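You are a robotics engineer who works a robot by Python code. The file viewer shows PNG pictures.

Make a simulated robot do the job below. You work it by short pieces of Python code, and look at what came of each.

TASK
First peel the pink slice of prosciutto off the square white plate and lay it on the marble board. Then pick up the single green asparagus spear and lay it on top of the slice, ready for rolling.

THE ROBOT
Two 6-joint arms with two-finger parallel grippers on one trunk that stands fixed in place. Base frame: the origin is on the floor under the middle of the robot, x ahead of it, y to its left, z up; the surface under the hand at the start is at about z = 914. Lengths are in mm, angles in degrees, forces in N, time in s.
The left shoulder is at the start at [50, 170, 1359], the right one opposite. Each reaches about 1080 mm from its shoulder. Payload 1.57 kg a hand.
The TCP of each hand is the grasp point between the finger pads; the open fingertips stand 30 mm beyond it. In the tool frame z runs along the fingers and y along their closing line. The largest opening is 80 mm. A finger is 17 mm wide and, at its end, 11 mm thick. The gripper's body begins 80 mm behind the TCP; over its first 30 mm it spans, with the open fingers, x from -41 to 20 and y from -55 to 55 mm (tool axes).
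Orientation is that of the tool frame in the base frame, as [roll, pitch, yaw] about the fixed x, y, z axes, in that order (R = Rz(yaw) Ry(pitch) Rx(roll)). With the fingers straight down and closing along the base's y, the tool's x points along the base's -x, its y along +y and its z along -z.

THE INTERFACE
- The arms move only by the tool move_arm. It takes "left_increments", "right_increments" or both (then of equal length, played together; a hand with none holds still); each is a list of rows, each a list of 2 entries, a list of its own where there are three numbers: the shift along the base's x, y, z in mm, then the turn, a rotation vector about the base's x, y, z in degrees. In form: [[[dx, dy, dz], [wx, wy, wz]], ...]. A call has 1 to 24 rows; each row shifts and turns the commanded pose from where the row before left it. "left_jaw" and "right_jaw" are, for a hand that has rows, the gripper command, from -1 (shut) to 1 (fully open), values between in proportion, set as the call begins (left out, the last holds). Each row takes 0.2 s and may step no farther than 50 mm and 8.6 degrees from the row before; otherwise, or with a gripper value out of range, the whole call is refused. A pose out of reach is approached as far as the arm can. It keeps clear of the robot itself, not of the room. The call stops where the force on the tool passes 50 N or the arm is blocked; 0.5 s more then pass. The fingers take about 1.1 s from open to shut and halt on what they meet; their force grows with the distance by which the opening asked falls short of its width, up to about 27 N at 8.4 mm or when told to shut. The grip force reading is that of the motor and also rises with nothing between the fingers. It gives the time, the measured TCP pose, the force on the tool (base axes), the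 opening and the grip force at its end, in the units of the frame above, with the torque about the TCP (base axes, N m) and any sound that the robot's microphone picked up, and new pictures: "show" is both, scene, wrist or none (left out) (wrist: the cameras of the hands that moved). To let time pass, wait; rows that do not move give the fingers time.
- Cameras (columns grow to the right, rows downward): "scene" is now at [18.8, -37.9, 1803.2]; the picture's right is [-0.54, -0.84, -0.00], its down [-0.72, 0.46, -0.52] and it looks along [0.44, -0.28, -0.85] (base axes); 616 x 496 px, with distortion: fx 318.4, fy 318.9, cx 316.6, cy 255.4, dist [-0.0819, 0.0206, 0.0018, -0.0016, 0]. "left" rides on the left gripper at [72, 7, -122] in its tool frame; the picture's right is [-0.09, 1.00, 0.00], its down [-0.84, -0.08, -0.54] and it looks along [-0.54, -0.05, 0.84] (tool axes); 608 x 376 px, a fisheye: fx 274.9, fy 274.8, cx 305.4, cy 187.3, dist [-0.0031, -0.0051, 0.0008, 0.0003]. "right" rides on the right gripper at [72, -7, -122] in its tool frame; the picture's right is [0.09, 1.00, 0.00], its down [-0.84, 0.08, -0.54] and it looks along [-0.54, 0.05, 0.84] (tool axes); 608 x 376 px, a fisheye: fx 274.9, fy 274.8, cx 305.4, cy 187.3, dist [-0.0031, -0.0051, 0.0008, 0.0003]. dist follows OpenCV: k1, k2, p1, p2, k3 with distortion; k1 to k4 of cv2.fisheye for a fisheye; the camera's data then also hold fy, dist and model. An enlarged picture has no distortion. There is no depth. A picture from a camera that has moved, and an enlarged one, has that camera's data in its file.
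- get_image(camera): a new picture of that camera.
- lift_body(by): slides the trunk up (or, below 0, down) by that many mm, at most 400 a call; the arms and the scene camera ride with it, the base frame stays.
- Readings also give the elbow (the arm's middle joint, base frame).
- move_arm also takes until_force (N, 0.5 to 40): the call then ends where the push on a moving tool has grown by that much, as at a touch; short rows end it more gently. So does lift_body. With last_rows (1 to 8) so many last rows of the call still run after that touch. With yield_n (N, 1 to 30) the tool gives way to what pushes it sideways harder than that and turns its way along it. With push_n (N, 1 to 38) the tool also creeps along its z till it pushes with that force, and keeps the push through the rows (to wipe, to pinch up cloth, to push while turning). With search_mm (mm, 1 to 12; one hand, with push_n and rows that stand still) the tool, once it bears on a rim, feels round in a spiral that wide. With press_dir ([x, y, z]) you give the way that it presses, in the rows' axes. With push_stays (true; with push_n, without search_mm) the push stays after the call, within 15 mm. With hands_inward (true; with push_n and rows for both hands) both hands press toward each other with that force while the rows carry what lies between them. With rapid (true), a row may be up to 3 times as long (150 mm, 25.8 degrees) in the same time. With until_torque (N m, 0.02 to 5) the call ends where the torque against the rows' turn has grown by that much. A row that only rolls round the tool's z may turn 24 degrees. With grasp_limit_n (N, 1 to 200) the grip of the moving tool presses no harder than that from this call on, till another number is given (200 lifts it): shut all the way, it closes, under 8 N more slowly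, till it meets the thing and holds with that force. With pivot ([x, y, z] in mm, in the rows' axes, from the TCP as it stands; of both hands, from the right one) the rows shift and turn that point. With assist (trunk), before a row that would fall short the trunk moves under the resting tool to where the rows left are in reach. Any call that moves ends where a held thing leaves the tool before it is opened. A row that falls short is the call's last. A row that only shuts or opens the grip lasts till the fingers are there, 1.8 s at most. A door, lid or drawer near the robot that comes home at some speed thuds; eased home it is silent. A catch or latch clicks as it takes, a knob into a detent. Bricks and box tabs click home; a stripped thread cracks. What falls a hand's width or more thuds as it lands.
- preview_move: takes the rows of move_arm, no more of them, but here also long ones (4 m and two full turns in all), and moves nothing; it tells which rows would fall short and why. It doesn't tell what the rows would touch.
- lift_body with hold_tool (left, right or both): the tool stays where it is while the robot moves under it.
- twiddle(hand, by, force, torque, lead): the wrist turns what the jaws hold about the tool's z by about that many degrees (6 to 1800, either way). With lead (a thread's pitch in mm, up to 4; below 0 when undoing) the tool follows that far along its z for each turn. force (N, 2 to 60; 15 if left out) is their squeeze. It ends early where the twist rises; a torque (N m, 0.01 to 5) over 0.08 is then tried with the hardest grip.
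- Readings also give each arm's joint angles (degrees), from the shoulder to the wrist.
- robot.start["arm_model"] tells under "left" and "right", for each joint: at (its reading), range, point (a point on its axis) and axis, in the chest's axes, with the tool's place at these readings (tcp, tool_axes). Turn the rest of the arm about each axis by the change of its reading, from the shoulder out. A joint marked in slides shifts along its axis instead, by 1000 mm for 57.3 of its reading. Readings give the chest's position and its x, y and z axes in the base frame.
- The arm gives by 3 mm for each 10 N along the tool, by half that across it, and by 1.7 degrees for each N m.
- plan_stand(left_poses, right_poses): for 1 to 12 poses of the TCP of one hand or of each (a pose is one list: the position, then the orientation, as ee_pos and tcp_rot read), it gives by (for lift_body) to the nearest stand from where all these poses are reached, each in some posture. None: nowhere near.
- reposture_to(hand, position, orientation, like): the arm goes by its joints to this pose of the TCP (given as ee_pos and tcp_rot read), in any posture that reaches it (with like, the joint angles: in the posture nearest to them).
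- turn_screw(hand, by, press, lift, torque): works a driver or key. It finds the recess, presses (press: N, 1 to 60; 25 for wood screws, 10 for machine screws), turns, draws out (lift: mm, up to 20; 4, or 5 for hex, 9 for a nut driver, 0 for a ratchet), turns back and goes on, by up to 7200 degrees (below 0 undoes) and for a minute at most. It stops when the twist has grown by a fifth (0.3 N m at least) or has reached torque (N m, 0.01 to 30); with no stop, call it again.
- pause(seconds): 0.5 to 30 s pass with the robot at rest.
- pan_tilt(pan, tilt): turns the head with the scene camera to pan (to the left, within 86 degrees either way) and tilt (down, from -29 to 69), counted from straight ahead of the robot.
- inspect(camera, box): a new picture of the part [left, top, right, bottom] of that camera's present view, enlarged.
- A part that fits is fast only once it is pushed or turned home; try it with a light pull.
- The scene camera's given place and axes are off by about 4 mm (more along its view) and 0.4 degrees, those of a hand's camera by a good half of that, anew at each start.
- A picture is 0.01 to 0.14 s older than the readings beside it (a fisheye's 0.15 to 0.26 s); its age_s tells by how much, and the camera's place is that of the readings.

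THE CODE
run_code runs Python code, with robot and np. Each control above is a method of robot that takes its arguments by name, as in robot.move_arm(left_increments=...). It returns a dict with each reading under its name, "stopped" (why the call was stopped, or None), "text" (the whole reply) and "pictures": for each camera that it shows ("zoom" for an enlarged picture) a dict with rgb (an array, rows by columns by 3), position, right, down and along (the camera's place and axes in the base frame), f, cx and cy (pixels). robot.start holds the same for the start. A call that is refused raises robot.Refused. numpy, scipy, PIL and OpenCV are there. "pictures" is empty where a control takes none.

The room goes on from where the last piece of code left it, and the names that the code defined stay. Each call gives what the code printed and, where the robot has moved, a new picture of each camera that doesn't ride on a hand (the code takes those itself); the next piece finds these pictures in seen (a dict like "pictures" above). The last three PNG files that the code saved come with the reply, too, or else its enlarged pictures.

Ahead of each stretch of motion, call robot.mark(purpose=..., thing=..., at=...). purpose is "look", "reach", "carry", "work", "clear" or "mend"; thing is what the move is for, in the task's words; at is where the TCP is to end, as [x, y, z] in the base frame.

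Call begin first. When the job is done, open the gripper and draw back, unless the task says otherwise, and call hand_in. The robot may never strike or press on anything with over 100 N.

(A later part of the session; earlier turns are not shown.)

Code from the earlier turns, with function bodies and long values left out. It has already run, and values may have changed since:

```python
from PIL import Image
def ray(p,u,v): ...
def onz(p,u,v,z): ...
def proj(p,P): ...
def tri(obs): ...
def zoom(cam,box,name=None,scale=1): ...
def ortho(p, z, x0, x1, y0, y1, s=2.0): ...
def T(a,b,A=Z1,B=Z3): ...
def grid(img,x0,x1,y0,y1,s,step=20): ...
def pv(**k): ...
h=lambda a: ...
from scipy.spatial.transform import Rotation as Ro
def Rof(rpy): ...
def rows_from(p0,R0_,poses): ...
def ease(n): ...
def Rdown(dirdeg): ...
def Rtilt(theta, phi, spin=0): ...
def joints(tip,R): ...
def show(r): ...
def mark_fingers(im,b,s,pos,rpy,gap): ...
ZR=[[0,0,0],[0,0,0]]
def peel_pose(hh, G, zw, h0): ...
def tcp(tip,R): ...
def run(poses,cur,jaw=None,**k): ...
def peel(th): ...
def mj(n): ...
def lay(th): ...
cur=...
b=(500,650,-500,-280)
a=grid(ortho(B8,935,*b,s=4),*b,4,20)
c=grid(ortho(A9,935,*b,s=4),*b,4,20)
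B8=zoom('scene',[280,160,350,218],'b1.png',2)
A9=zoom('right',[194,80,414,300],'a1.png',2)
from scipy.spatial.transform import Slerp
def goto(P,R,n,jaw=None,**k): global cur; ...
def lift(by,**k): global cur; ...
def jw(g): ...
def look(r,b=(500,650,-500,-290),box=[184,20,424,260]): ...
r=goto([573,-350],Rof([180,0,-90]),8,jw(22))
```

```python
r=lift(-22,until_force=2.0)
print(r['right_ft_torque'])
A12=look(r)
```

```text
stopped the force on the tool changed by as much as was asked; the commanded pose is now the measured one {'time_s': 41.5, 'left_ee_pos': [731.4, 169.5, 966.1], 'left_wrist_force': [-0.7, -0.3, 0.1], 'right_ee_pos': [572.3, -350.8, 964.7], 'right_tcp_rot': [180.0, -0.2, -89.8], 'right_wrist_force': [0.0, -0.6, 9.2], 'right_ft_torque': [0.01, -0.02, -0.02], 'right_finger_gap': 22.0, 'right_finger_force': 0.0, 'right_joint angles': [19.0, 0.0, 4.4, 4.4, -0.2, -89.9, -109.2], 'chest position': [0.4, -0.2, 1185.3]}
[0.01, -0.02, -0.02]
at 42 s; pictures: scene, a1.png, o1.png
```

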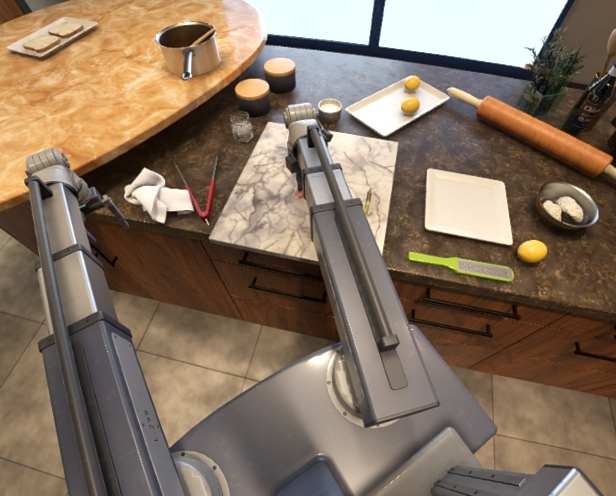

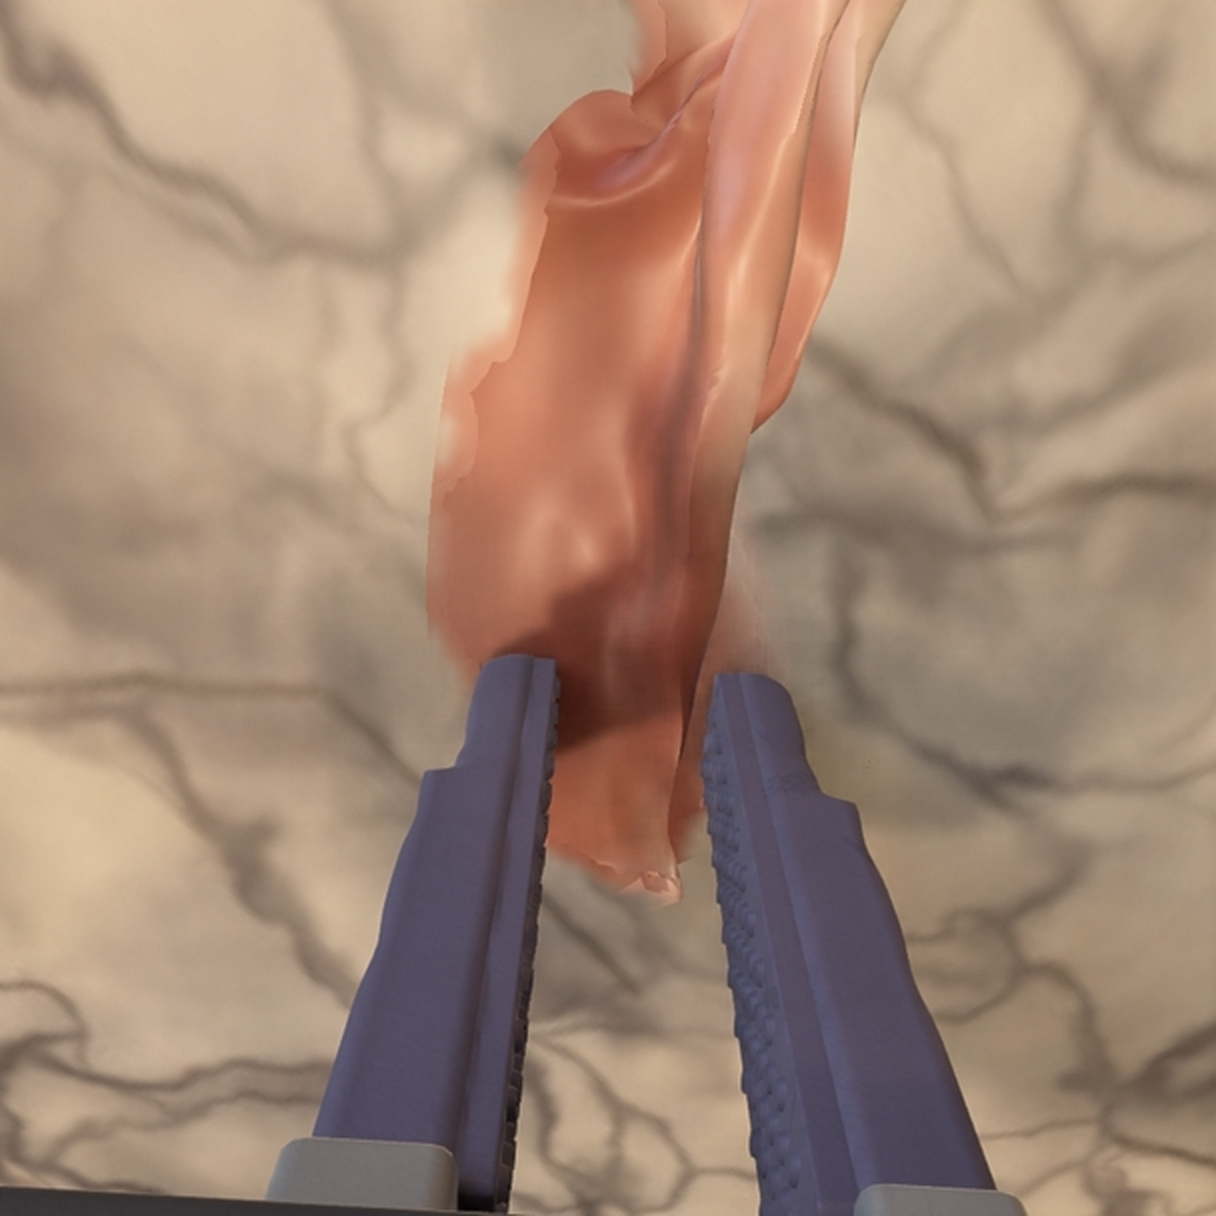

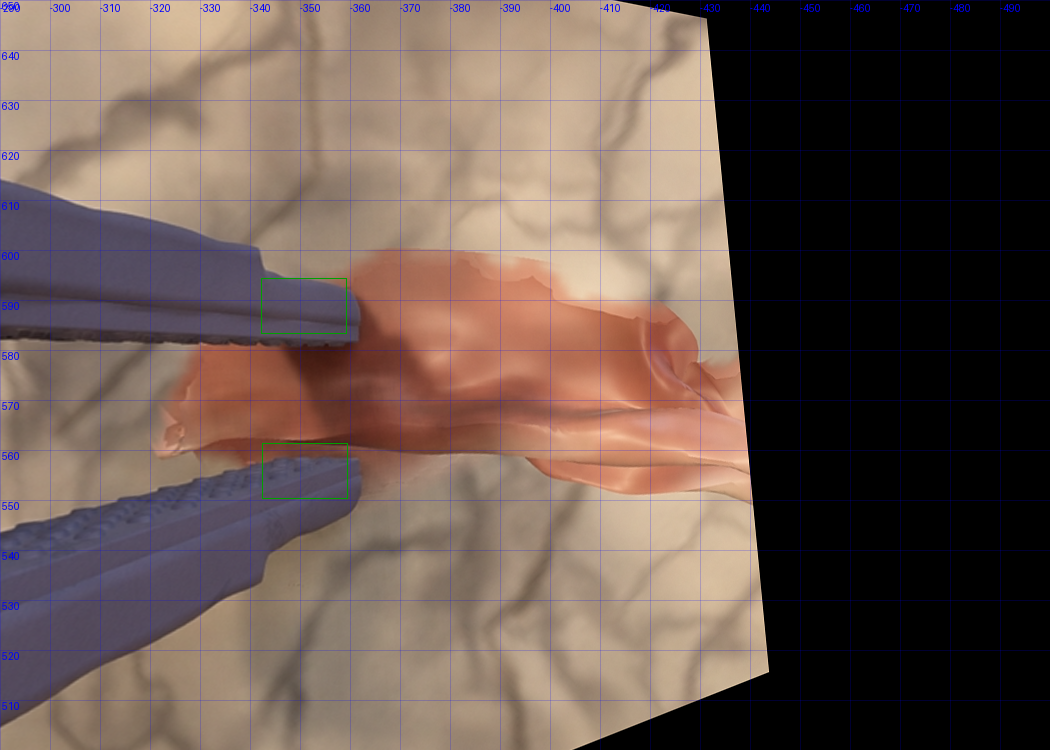

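```python
r=robot.move_arm(right_increments=[ZR]*2,right_jaw=jw(44));show(r)
A13=look(r,box=[174,0,434,240])
```

```text
stopped None {'time_s': 43.1, 'left_ee_pos': [731.3, 169.6, 966.1], 'left_wrist_force': [0.0, -0.4, -1.4], 'right_ee_pos': [572.4, -350.7, 964.7], 'right_tcp_rot': [180.0, -0.2, -89.8], 'right_wrist_force': [-0.5, 0.5, 8.9], 'right_mean force': [0.37, -0.06, 9.57], 'right_ft_torque': [-0.02, -0.02, 0.0], 'right_finger_gap': 43.8, 'right_finger_force': 0.1, 'right_joint angles': [19.0, 0.0, 4.4, 4.4, -0.1, -89.9, -109.2], 'chest position': [0.3, -0.1, 1185.2]}
at 43 s; pictures: scene, a1.png, o1.png
```

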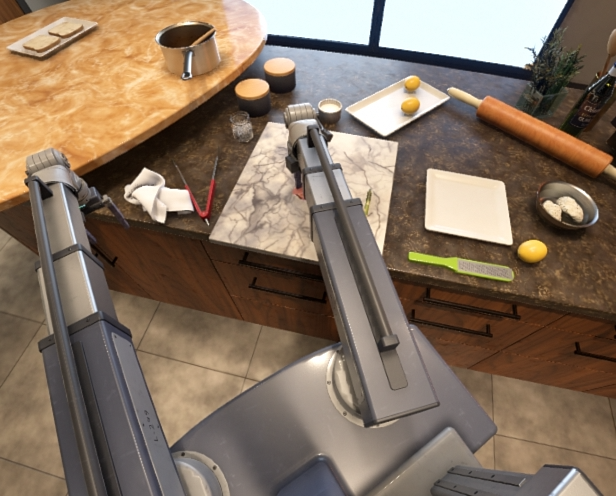

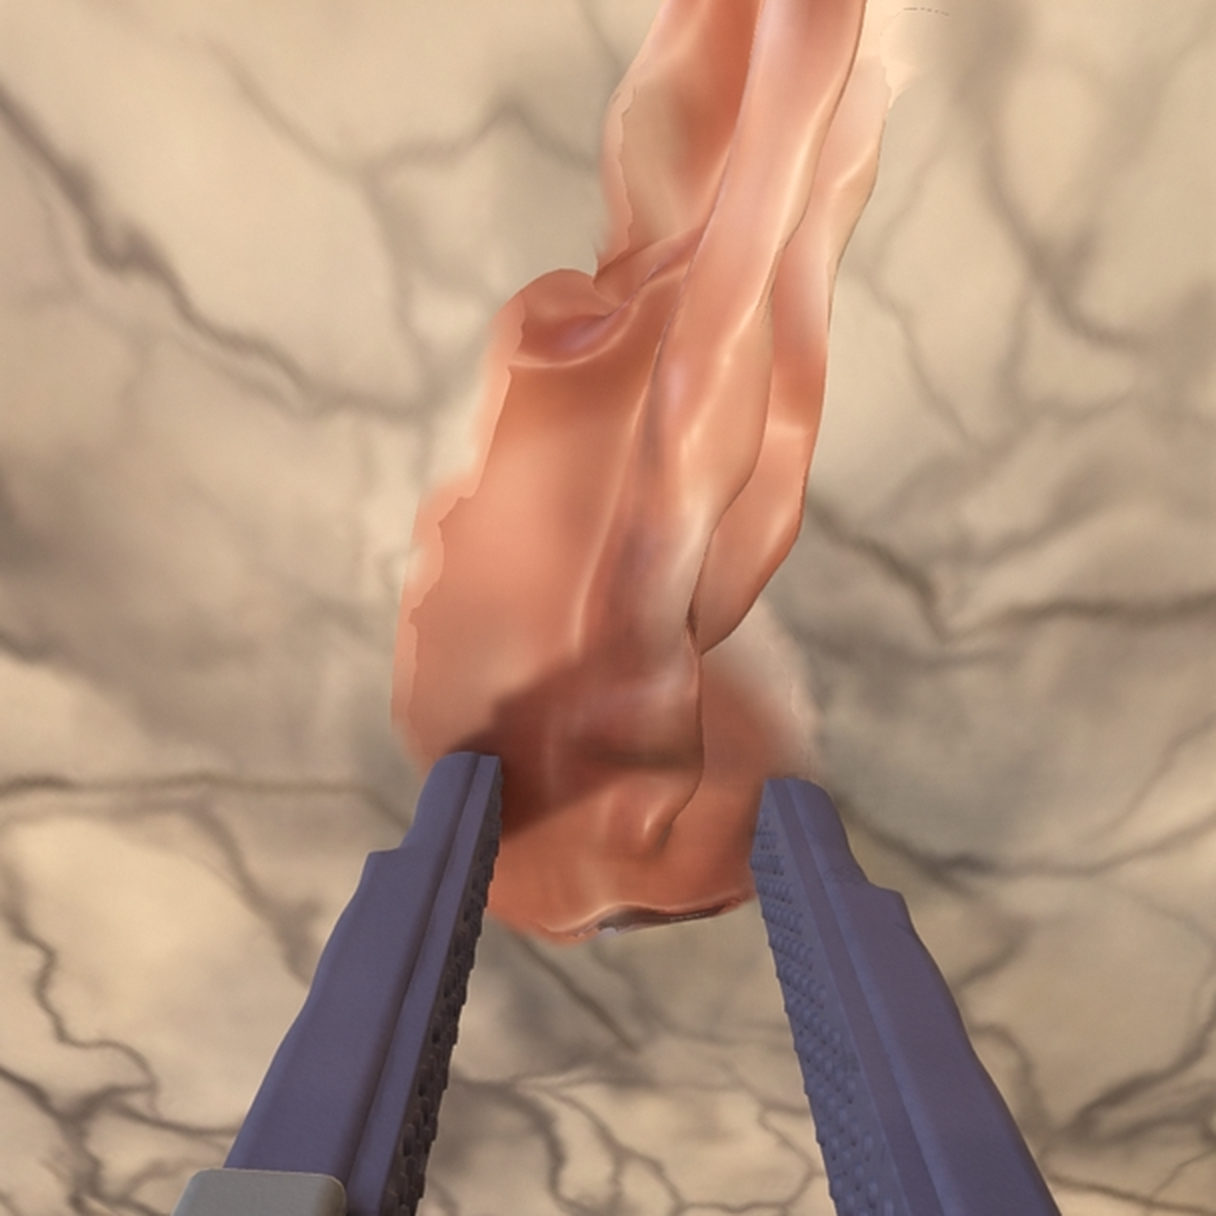

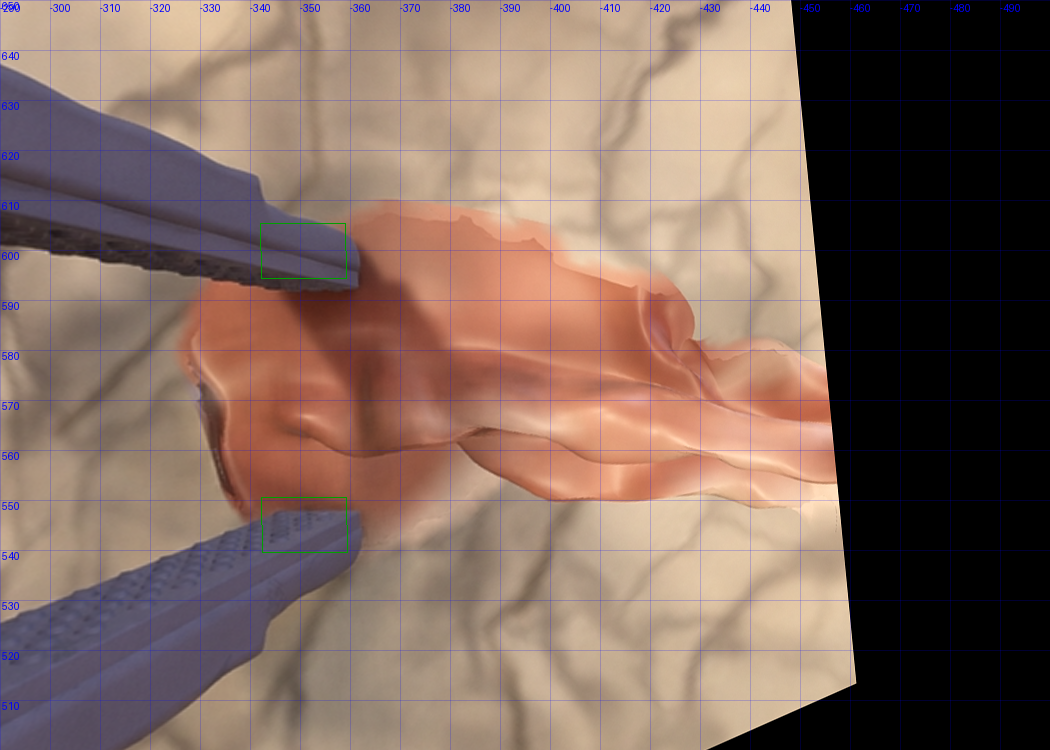

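```python
robot.mark(purpose='mend',thing='pink slice of prosciutto',at=[574,-373,965])
r=lift(12)
cur=(np.array([cur[0][0],cur[0][1],r['right_ee_pos'][2]]),cur[1])
r=goto([574,-373],Rof([180,0,-90]),4,jw(31))
A14=look(r,box=[174,0,434,240])
B10=zoom('scene',[280,170,330,212],'b1.png',2)
```

```text
stopped None {'time_s': 44.0, 'left_ee_pos': [732.6, 170.0, 977.0], 'left_wrist_force': [0.5, -0.9, 0.1], 'right_ee_pos': [572.8, -350.4, 977.1], 'right_tcp_rot': [180.0, -0.2, -89.8], 'right_wrist_force': [0.1, 0.3, 0.5], 'right_ft_torque': [0.01, -0.01, 0.0], 'right_finger_gap': 44.1, 'right_finger_force': 0.0, 'right_joint angles': [19.0, 0.0, 4.4, 4.4, -0.2, -89.9, -109.2], 'chest position': [1.6, 0.6, 1196.6]}
max step 7.91371929783967 1.2727319710441164e-14
every row is in reach
stopped None {'time_s': 45.2, 'left_ee_pos': [732.5, 170.1, 977.1], 'left_wrist_force': [-0.4, -0.2, -0.2], 'right_ee_pos': [572.7, -373.7, 976.3], 'right_tcp_rot': [179.9, 0.0, -89.8], 'right_wrist_force': [0.8, 0.1, -0.2], 'right_ft_torque': [-0.02, -0.04, -0.04], 'right_finger_gap': 32.7, 'right_finger_force': 0.0, 'right_joint angles': [21.3, 0.0, 4.6, 4.6, 0.0, -90.1, -111.4], 'chest position': [1.5, 0.5, 1196.6]}
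wanted [ 574.  -373.   977.1] [-180.    0.  -90.]
at 45 s; pictures: scene, a1.png, o1.png, b1.png
```

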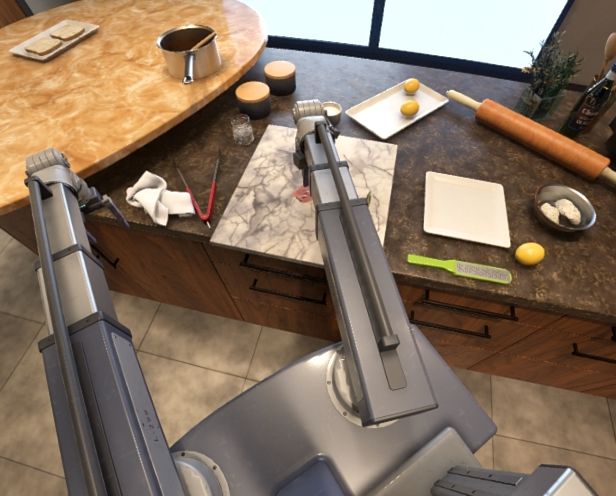

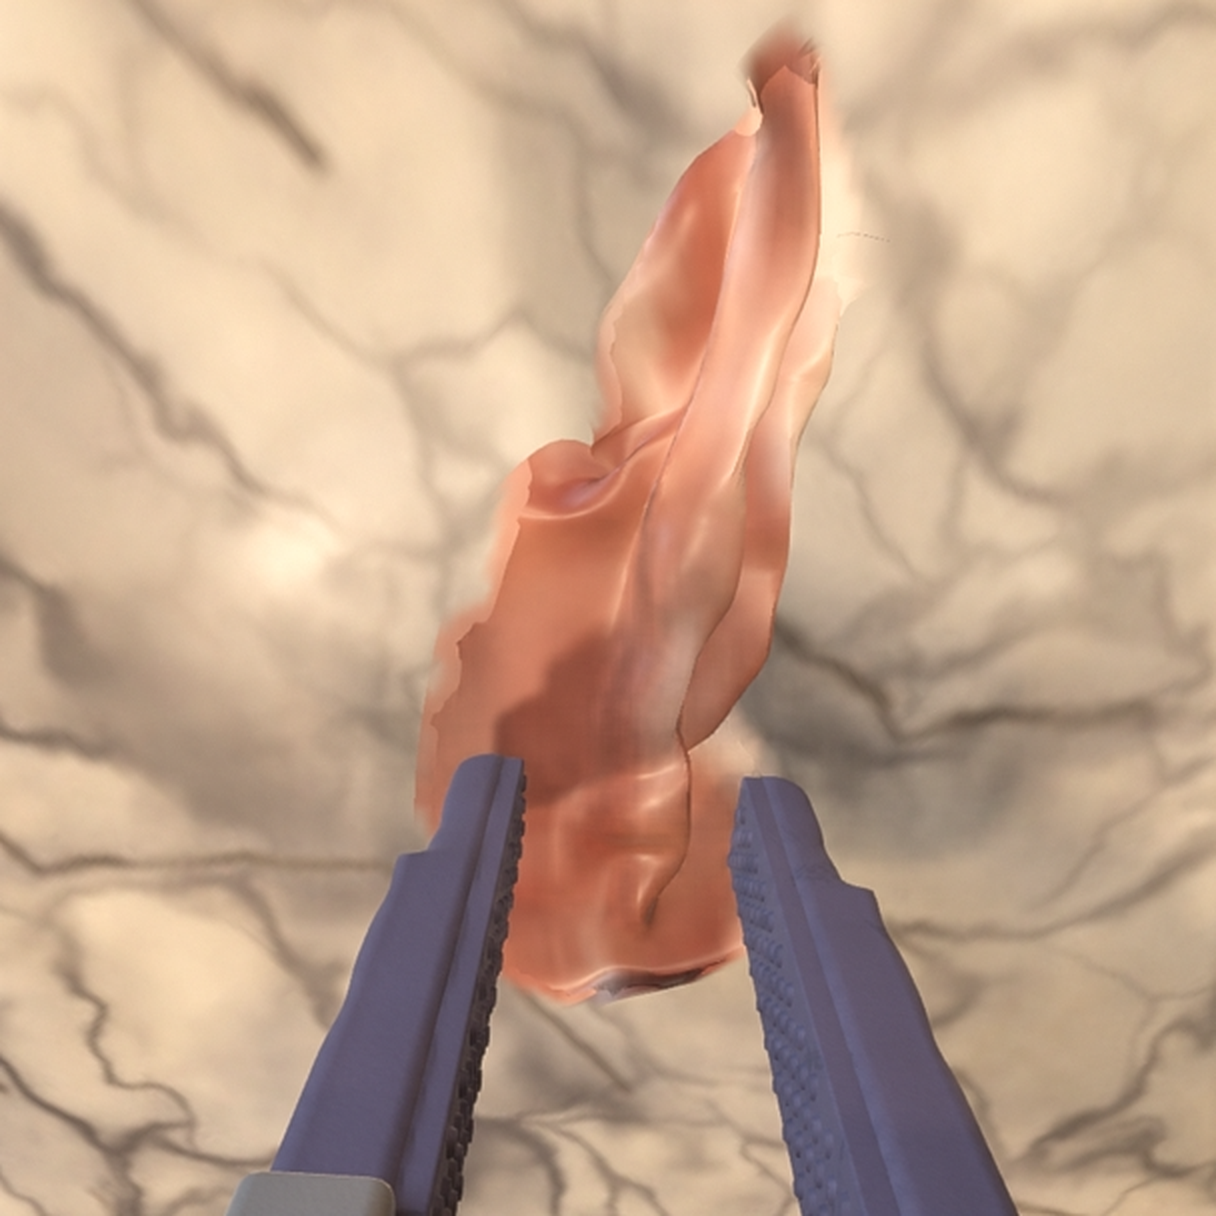

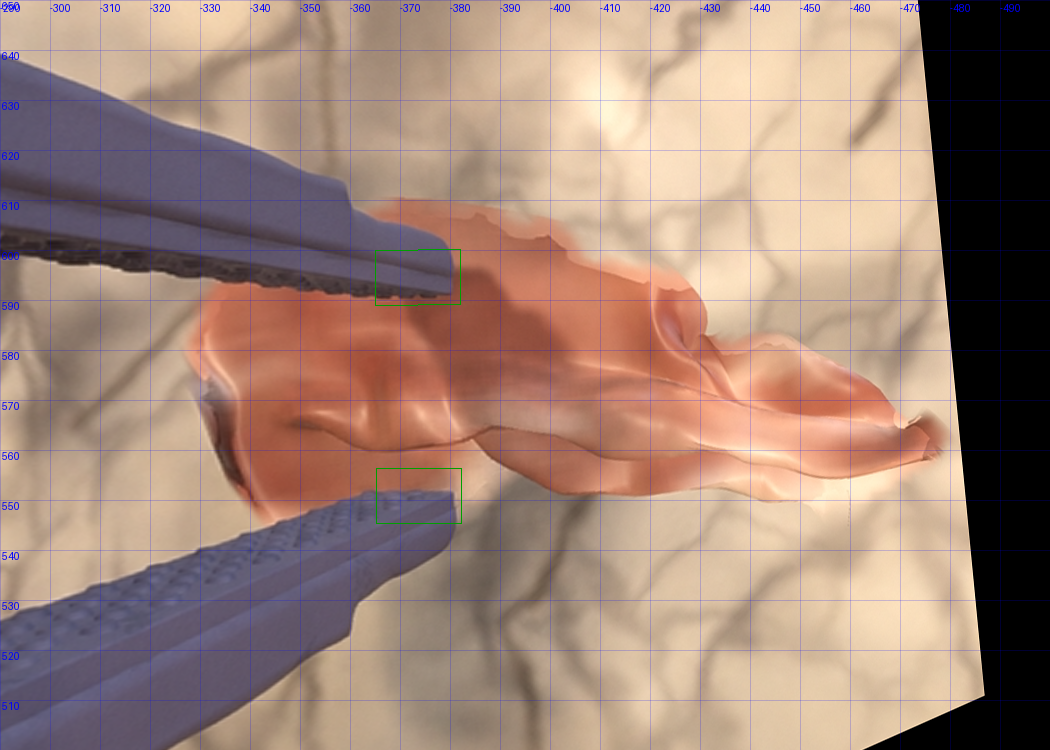

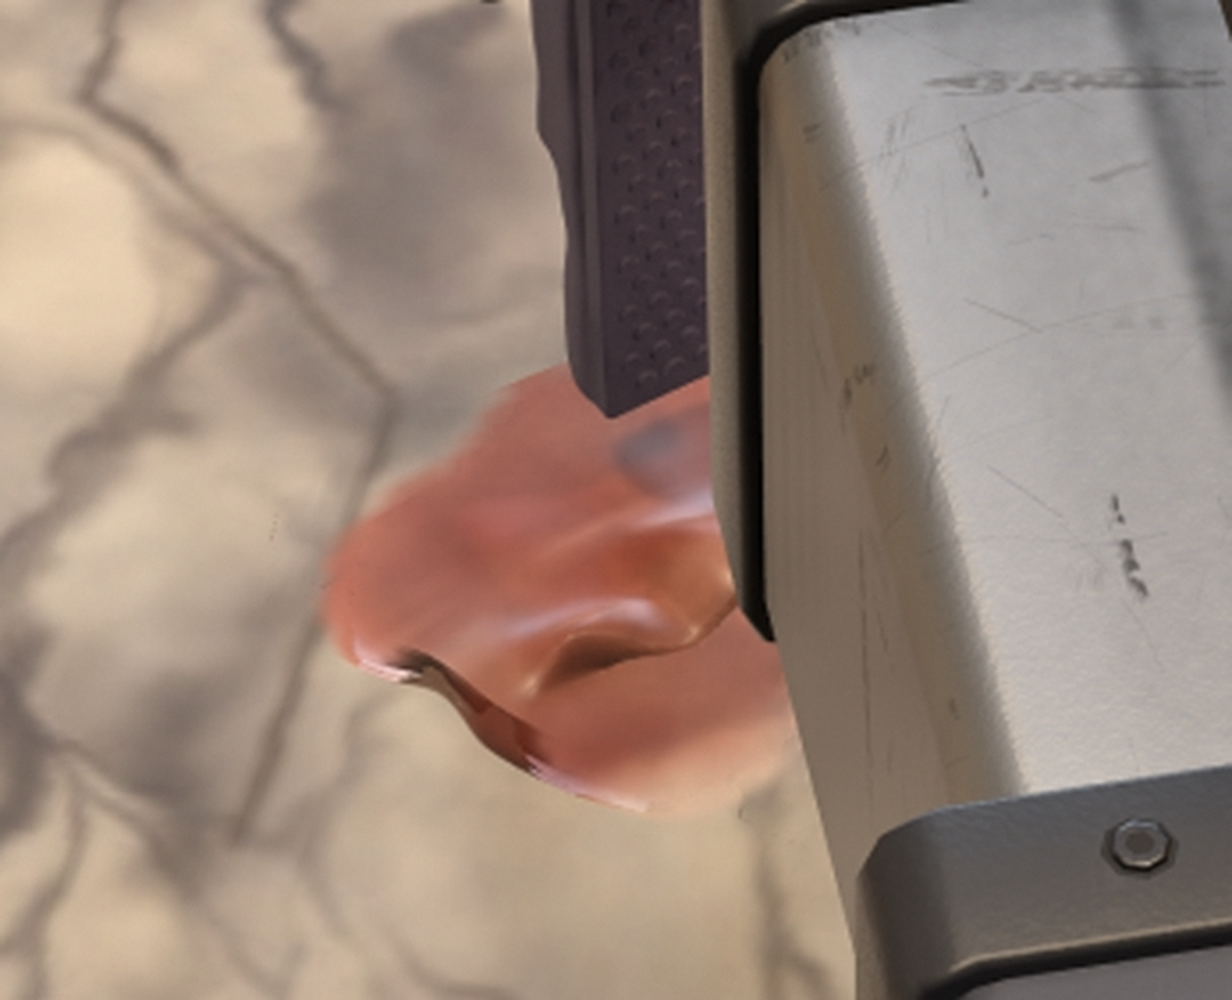

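```python
r=lift(-12.5,until_force=2.0)
if r['right_wrist_force'][2]>2:
    r=robot.move_arm(right_increments=[ZR]*2,right_jaw=jw(55));show(r)
A15=look(r,box=[174,0,434,240])
B10=zoom('scene',[280,170,330,212],'b1.png',2)
```

```text
stopped the force on the tool changed by as much as was asked; the commanded pose is now the measured one {'time_s': 46.8, 'left_ee_pos': [732.1, 169.7, 966.3], 'left_wrist_force': [-0.5, -0.6, 0.4], 'right_ee_pos': [573.1, -374.4, 965.0], 'right_tcp_rot': [180.0, -0.1, -89.8], 'right_wrist_force': [-0.2, -0.6, 4.4], 'right_ft_torque': [0.03, 0.03, -0.03], 'right_finger_gap': 30.5, 'right_finger_force': 0.1, 'right_joint angles': [21.3, 0.0, 4.6, 4.6, -0.1, -89.9, -111.5], 'chest position': [-0.5, -0.3, 1185.4]}
stopped None {'time_s': 48.2, 'left_ee_pos': [732.1, 169.6, 966.4], 'left_wrist_force': [-0.1, 0.1, -0.2], 'right_ee_pos': [573.4, -374.6, 965.0], 'right_tcp_rot': [180.0, -0.2, -89.9], 'right_wrist_force': [0.2, 0.6, 4.1], 'right_mean force': [-0.15, 0.31, 3.62], 'right_ft_torque': [0.04, 0.03, -0.03], 'right_finger_gap': 54.4, 'right_finger_force': 0.0, 'right_joint angles': [21.3, 0.0, 4.6, 4.6, -0.1, -90.0, -111.5], 'chest position': [-0.5, -0.4, 1185.4]}
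at 48 s; pictures: scene, a1.png, o1.png, b1.png
```

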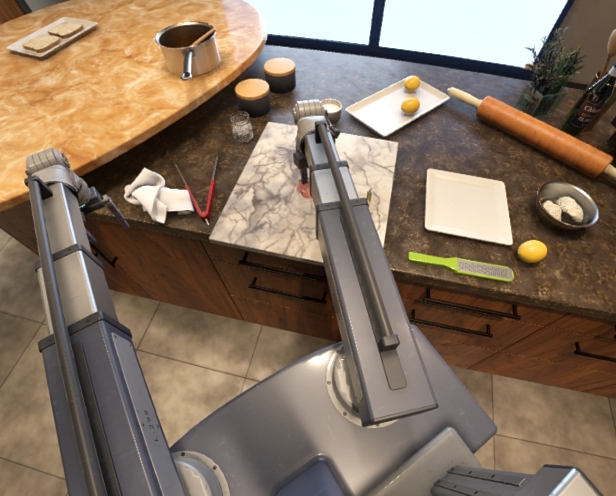

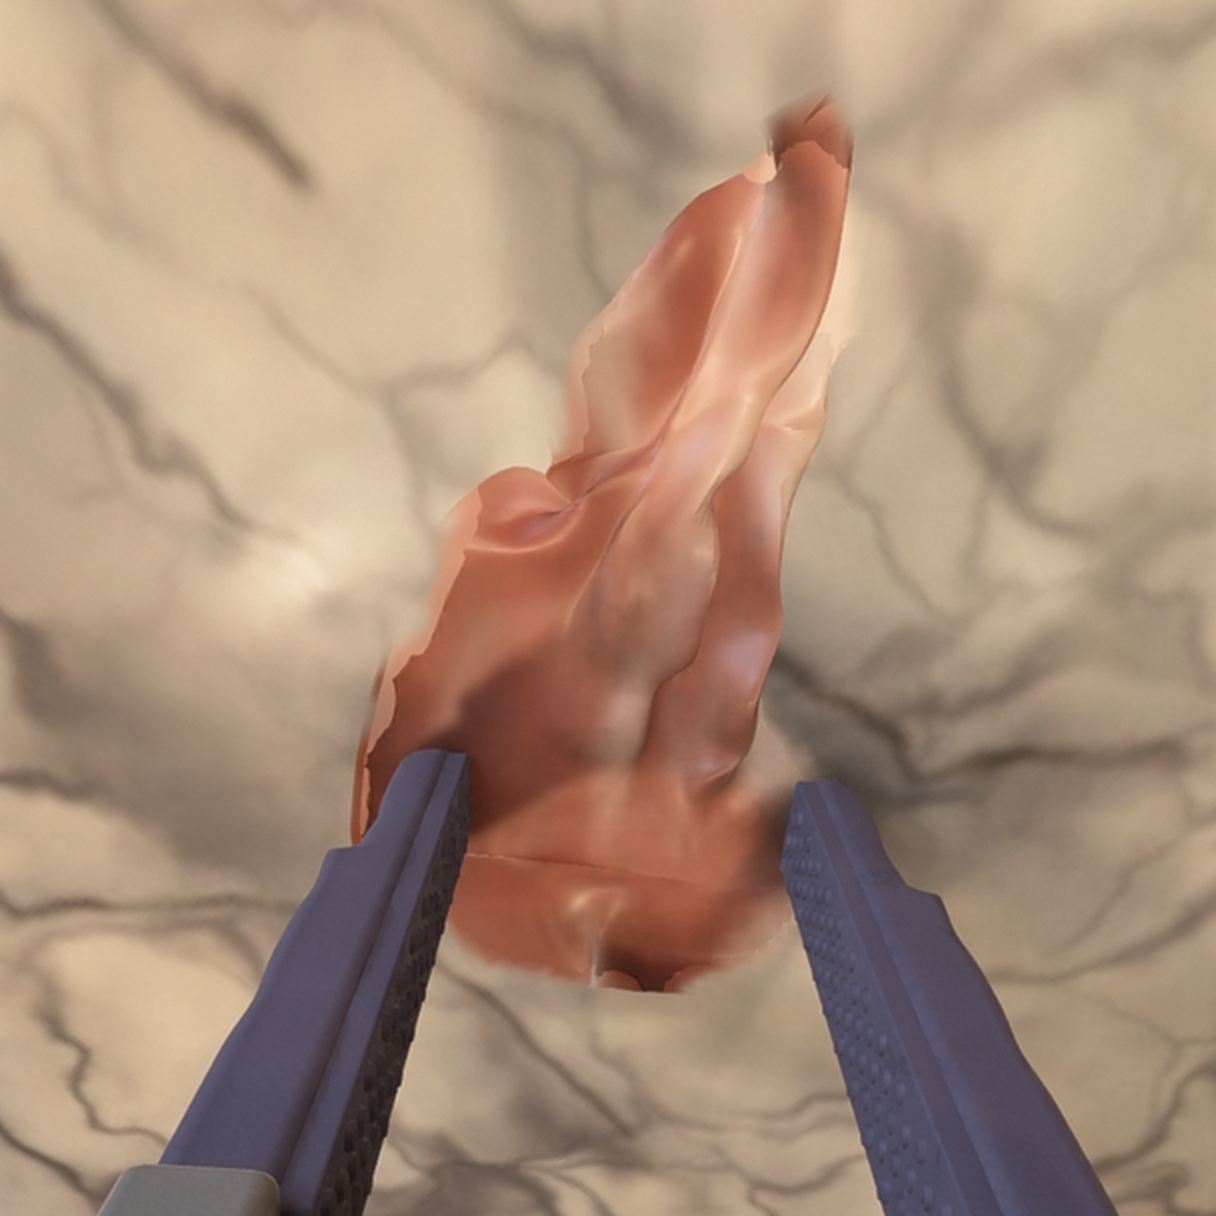

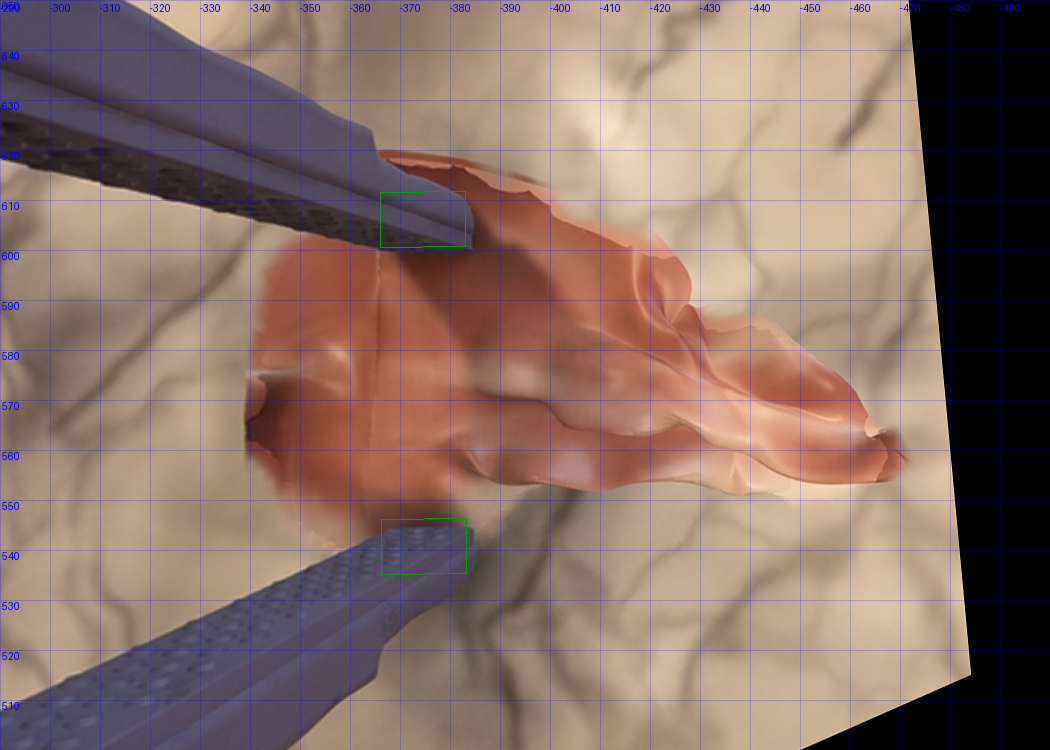

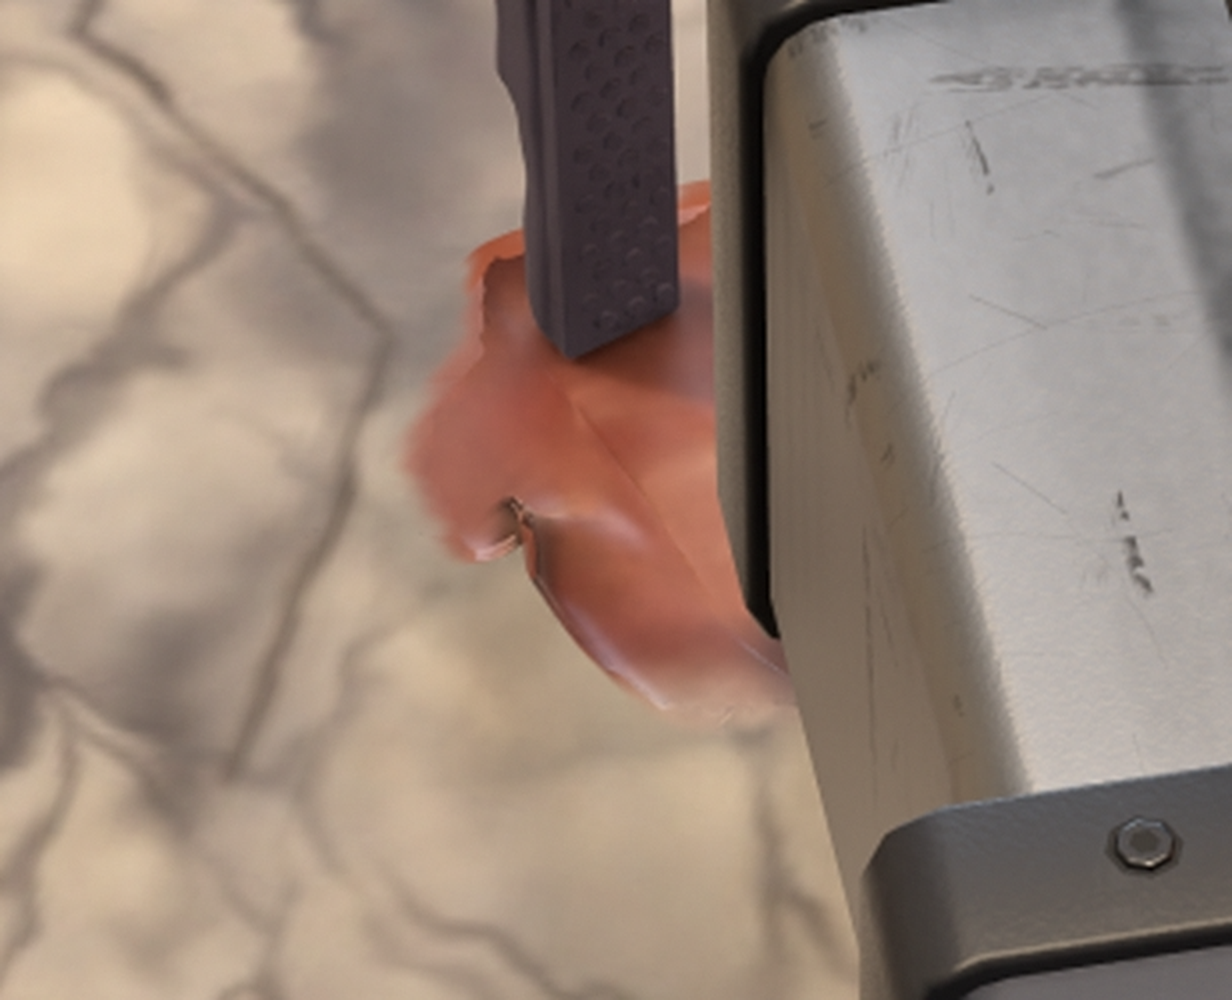

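```python
r=lift(22)
cur=(np.array([cur[0][0],cur[0][1],r['right_ee_pos'][2]]),cur[1])
A16=look(r,box=[194,10,414,220])
B10=zoom('scene',[280,170,330,212],'b1.png',2)
```

```text
stopped None {'time_s': 49.2, 'left_ee_pos': [732.8, 169.9, 986.7], 'left_wrist_force': [-0.3, 1.4, 0.5], 'right_ee_pos': [573.8, -374.1, 986.9], 'right_tcp_rot': [180.0, -0.2, -89.9], 'right_wrist_force': [-0.2, 0.0, -1.0], 'right_ft_torque': [0.0, 0.01, 0.02], 'right_finger_gap': 54.9, 'right_finger_force': 0.1, 'right_joint angles': [21.3, 0.0, 4.6, 4.6, -0.1, -90.0, -111.5], 'chest position': [1.0, -0.6, 1207.6]}
at 49 s; pictures: scene, a1.png, o1.png, b1.png
```

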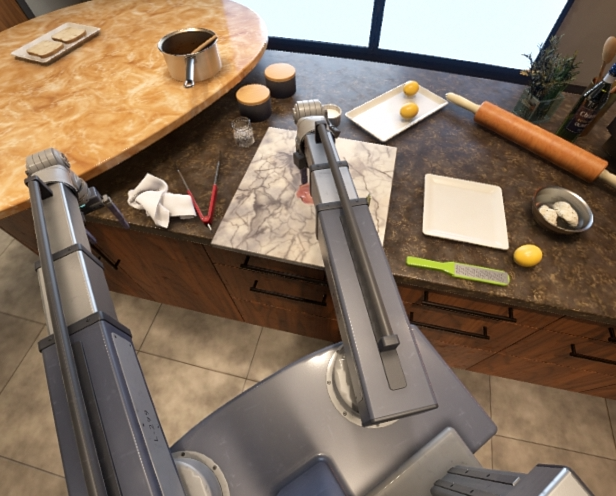

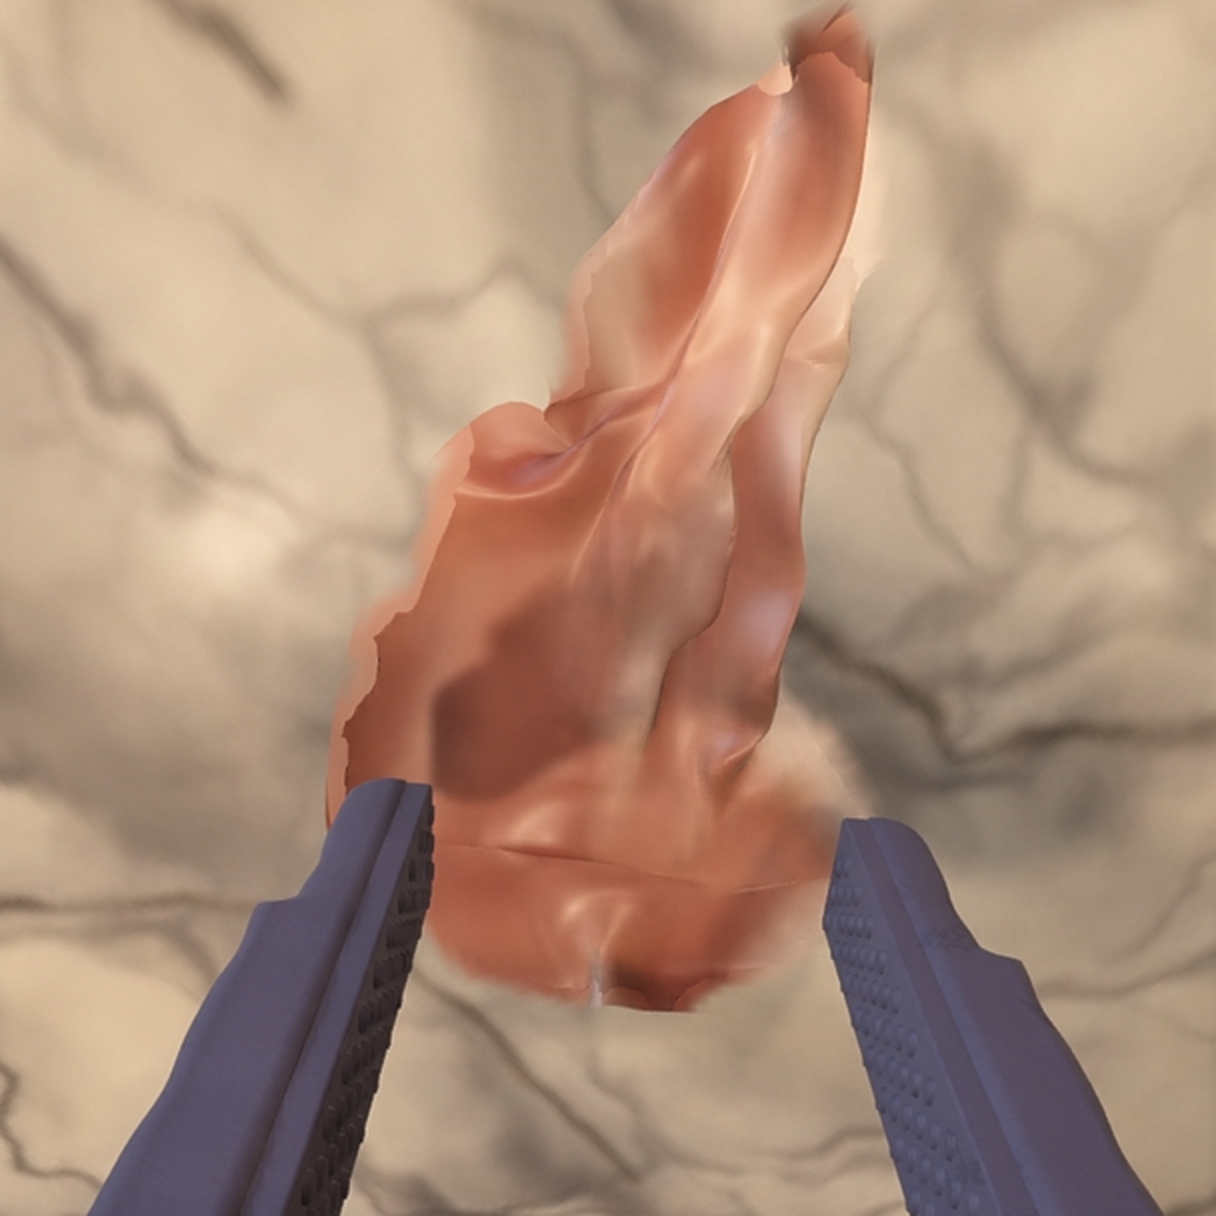

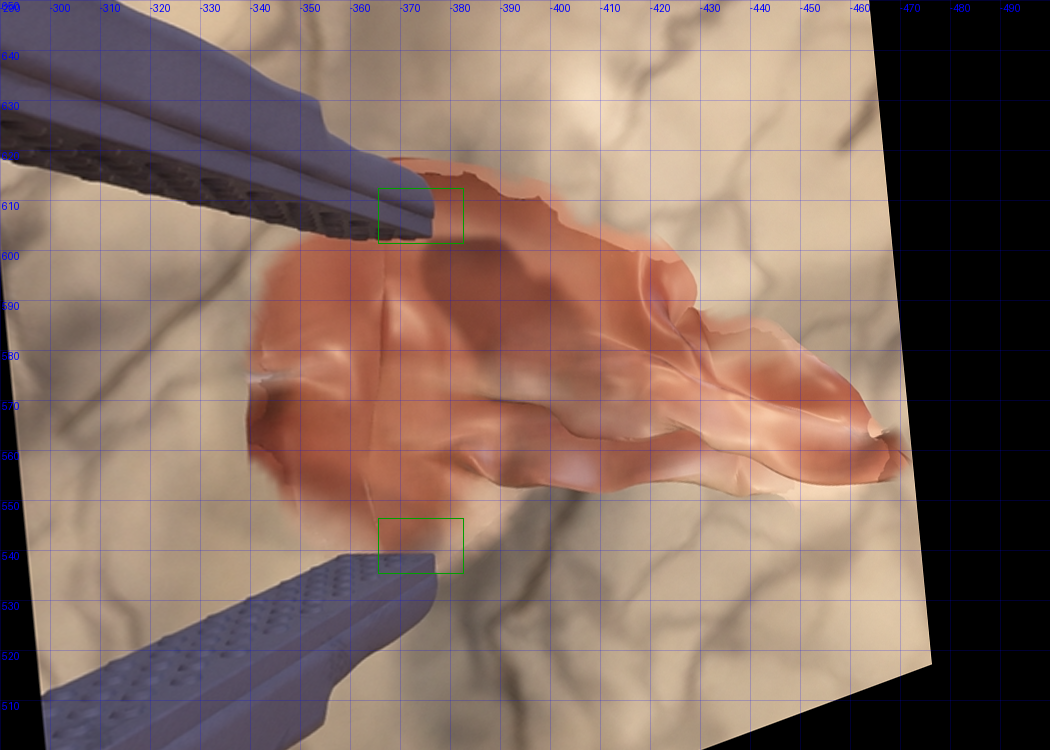

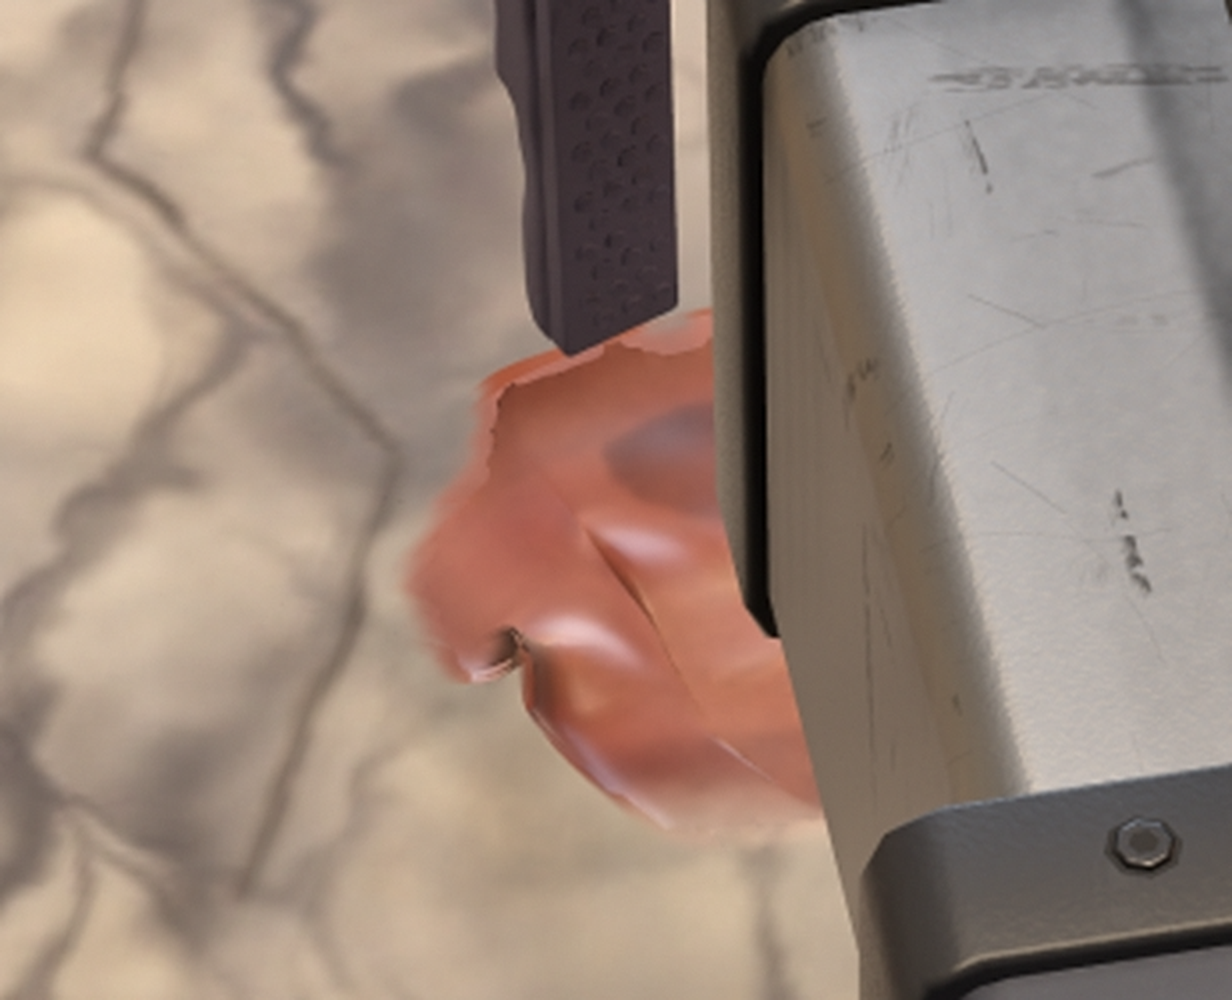

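```python
robot.mark(purpose='mend',thing='pink slice of prosciutto',at=[567,-438,965])
r=goto([567.5,-437.5],Rof([180,0,-110]),7,jw(17))
A17=look(r,box=[204,60,404,260])
B10=zoom('scene',[290,168,340,210],'b1.png',2)
```

```text
max step 13.796934456099052 4.256559766763854
every row is in reach
stopped None {'time_s': 51.2, 'left_ee_pos': [732.7, 169.7, 986.8], 'left_wrist_force': [-0.3, 0.2, 0.5], 'right_ee_pos': [568.3, -439.7, 986.7], 'right_tcp_rot': [-179.9, 0.1, -110.0], 'right_wrist_force': [-1.5, -0.6, 0.3], 'right_ft_torque': [0.0, 0.01, 0.02], 'right_finger_gap': 30.5, 'right_finger_force': 0.1, 'right_joint angles': [27.6, 0.0, 5.2, 5.2, 0.0, -89.9, -97.6], 'chest position': [0.9, -0.7, 1207.6]}
wanted [ 567.5 -437.5  986.9] [ 180.    0. -110.]
at 52 s; pictures: scene, a1.png, o1.png, b1.png
```

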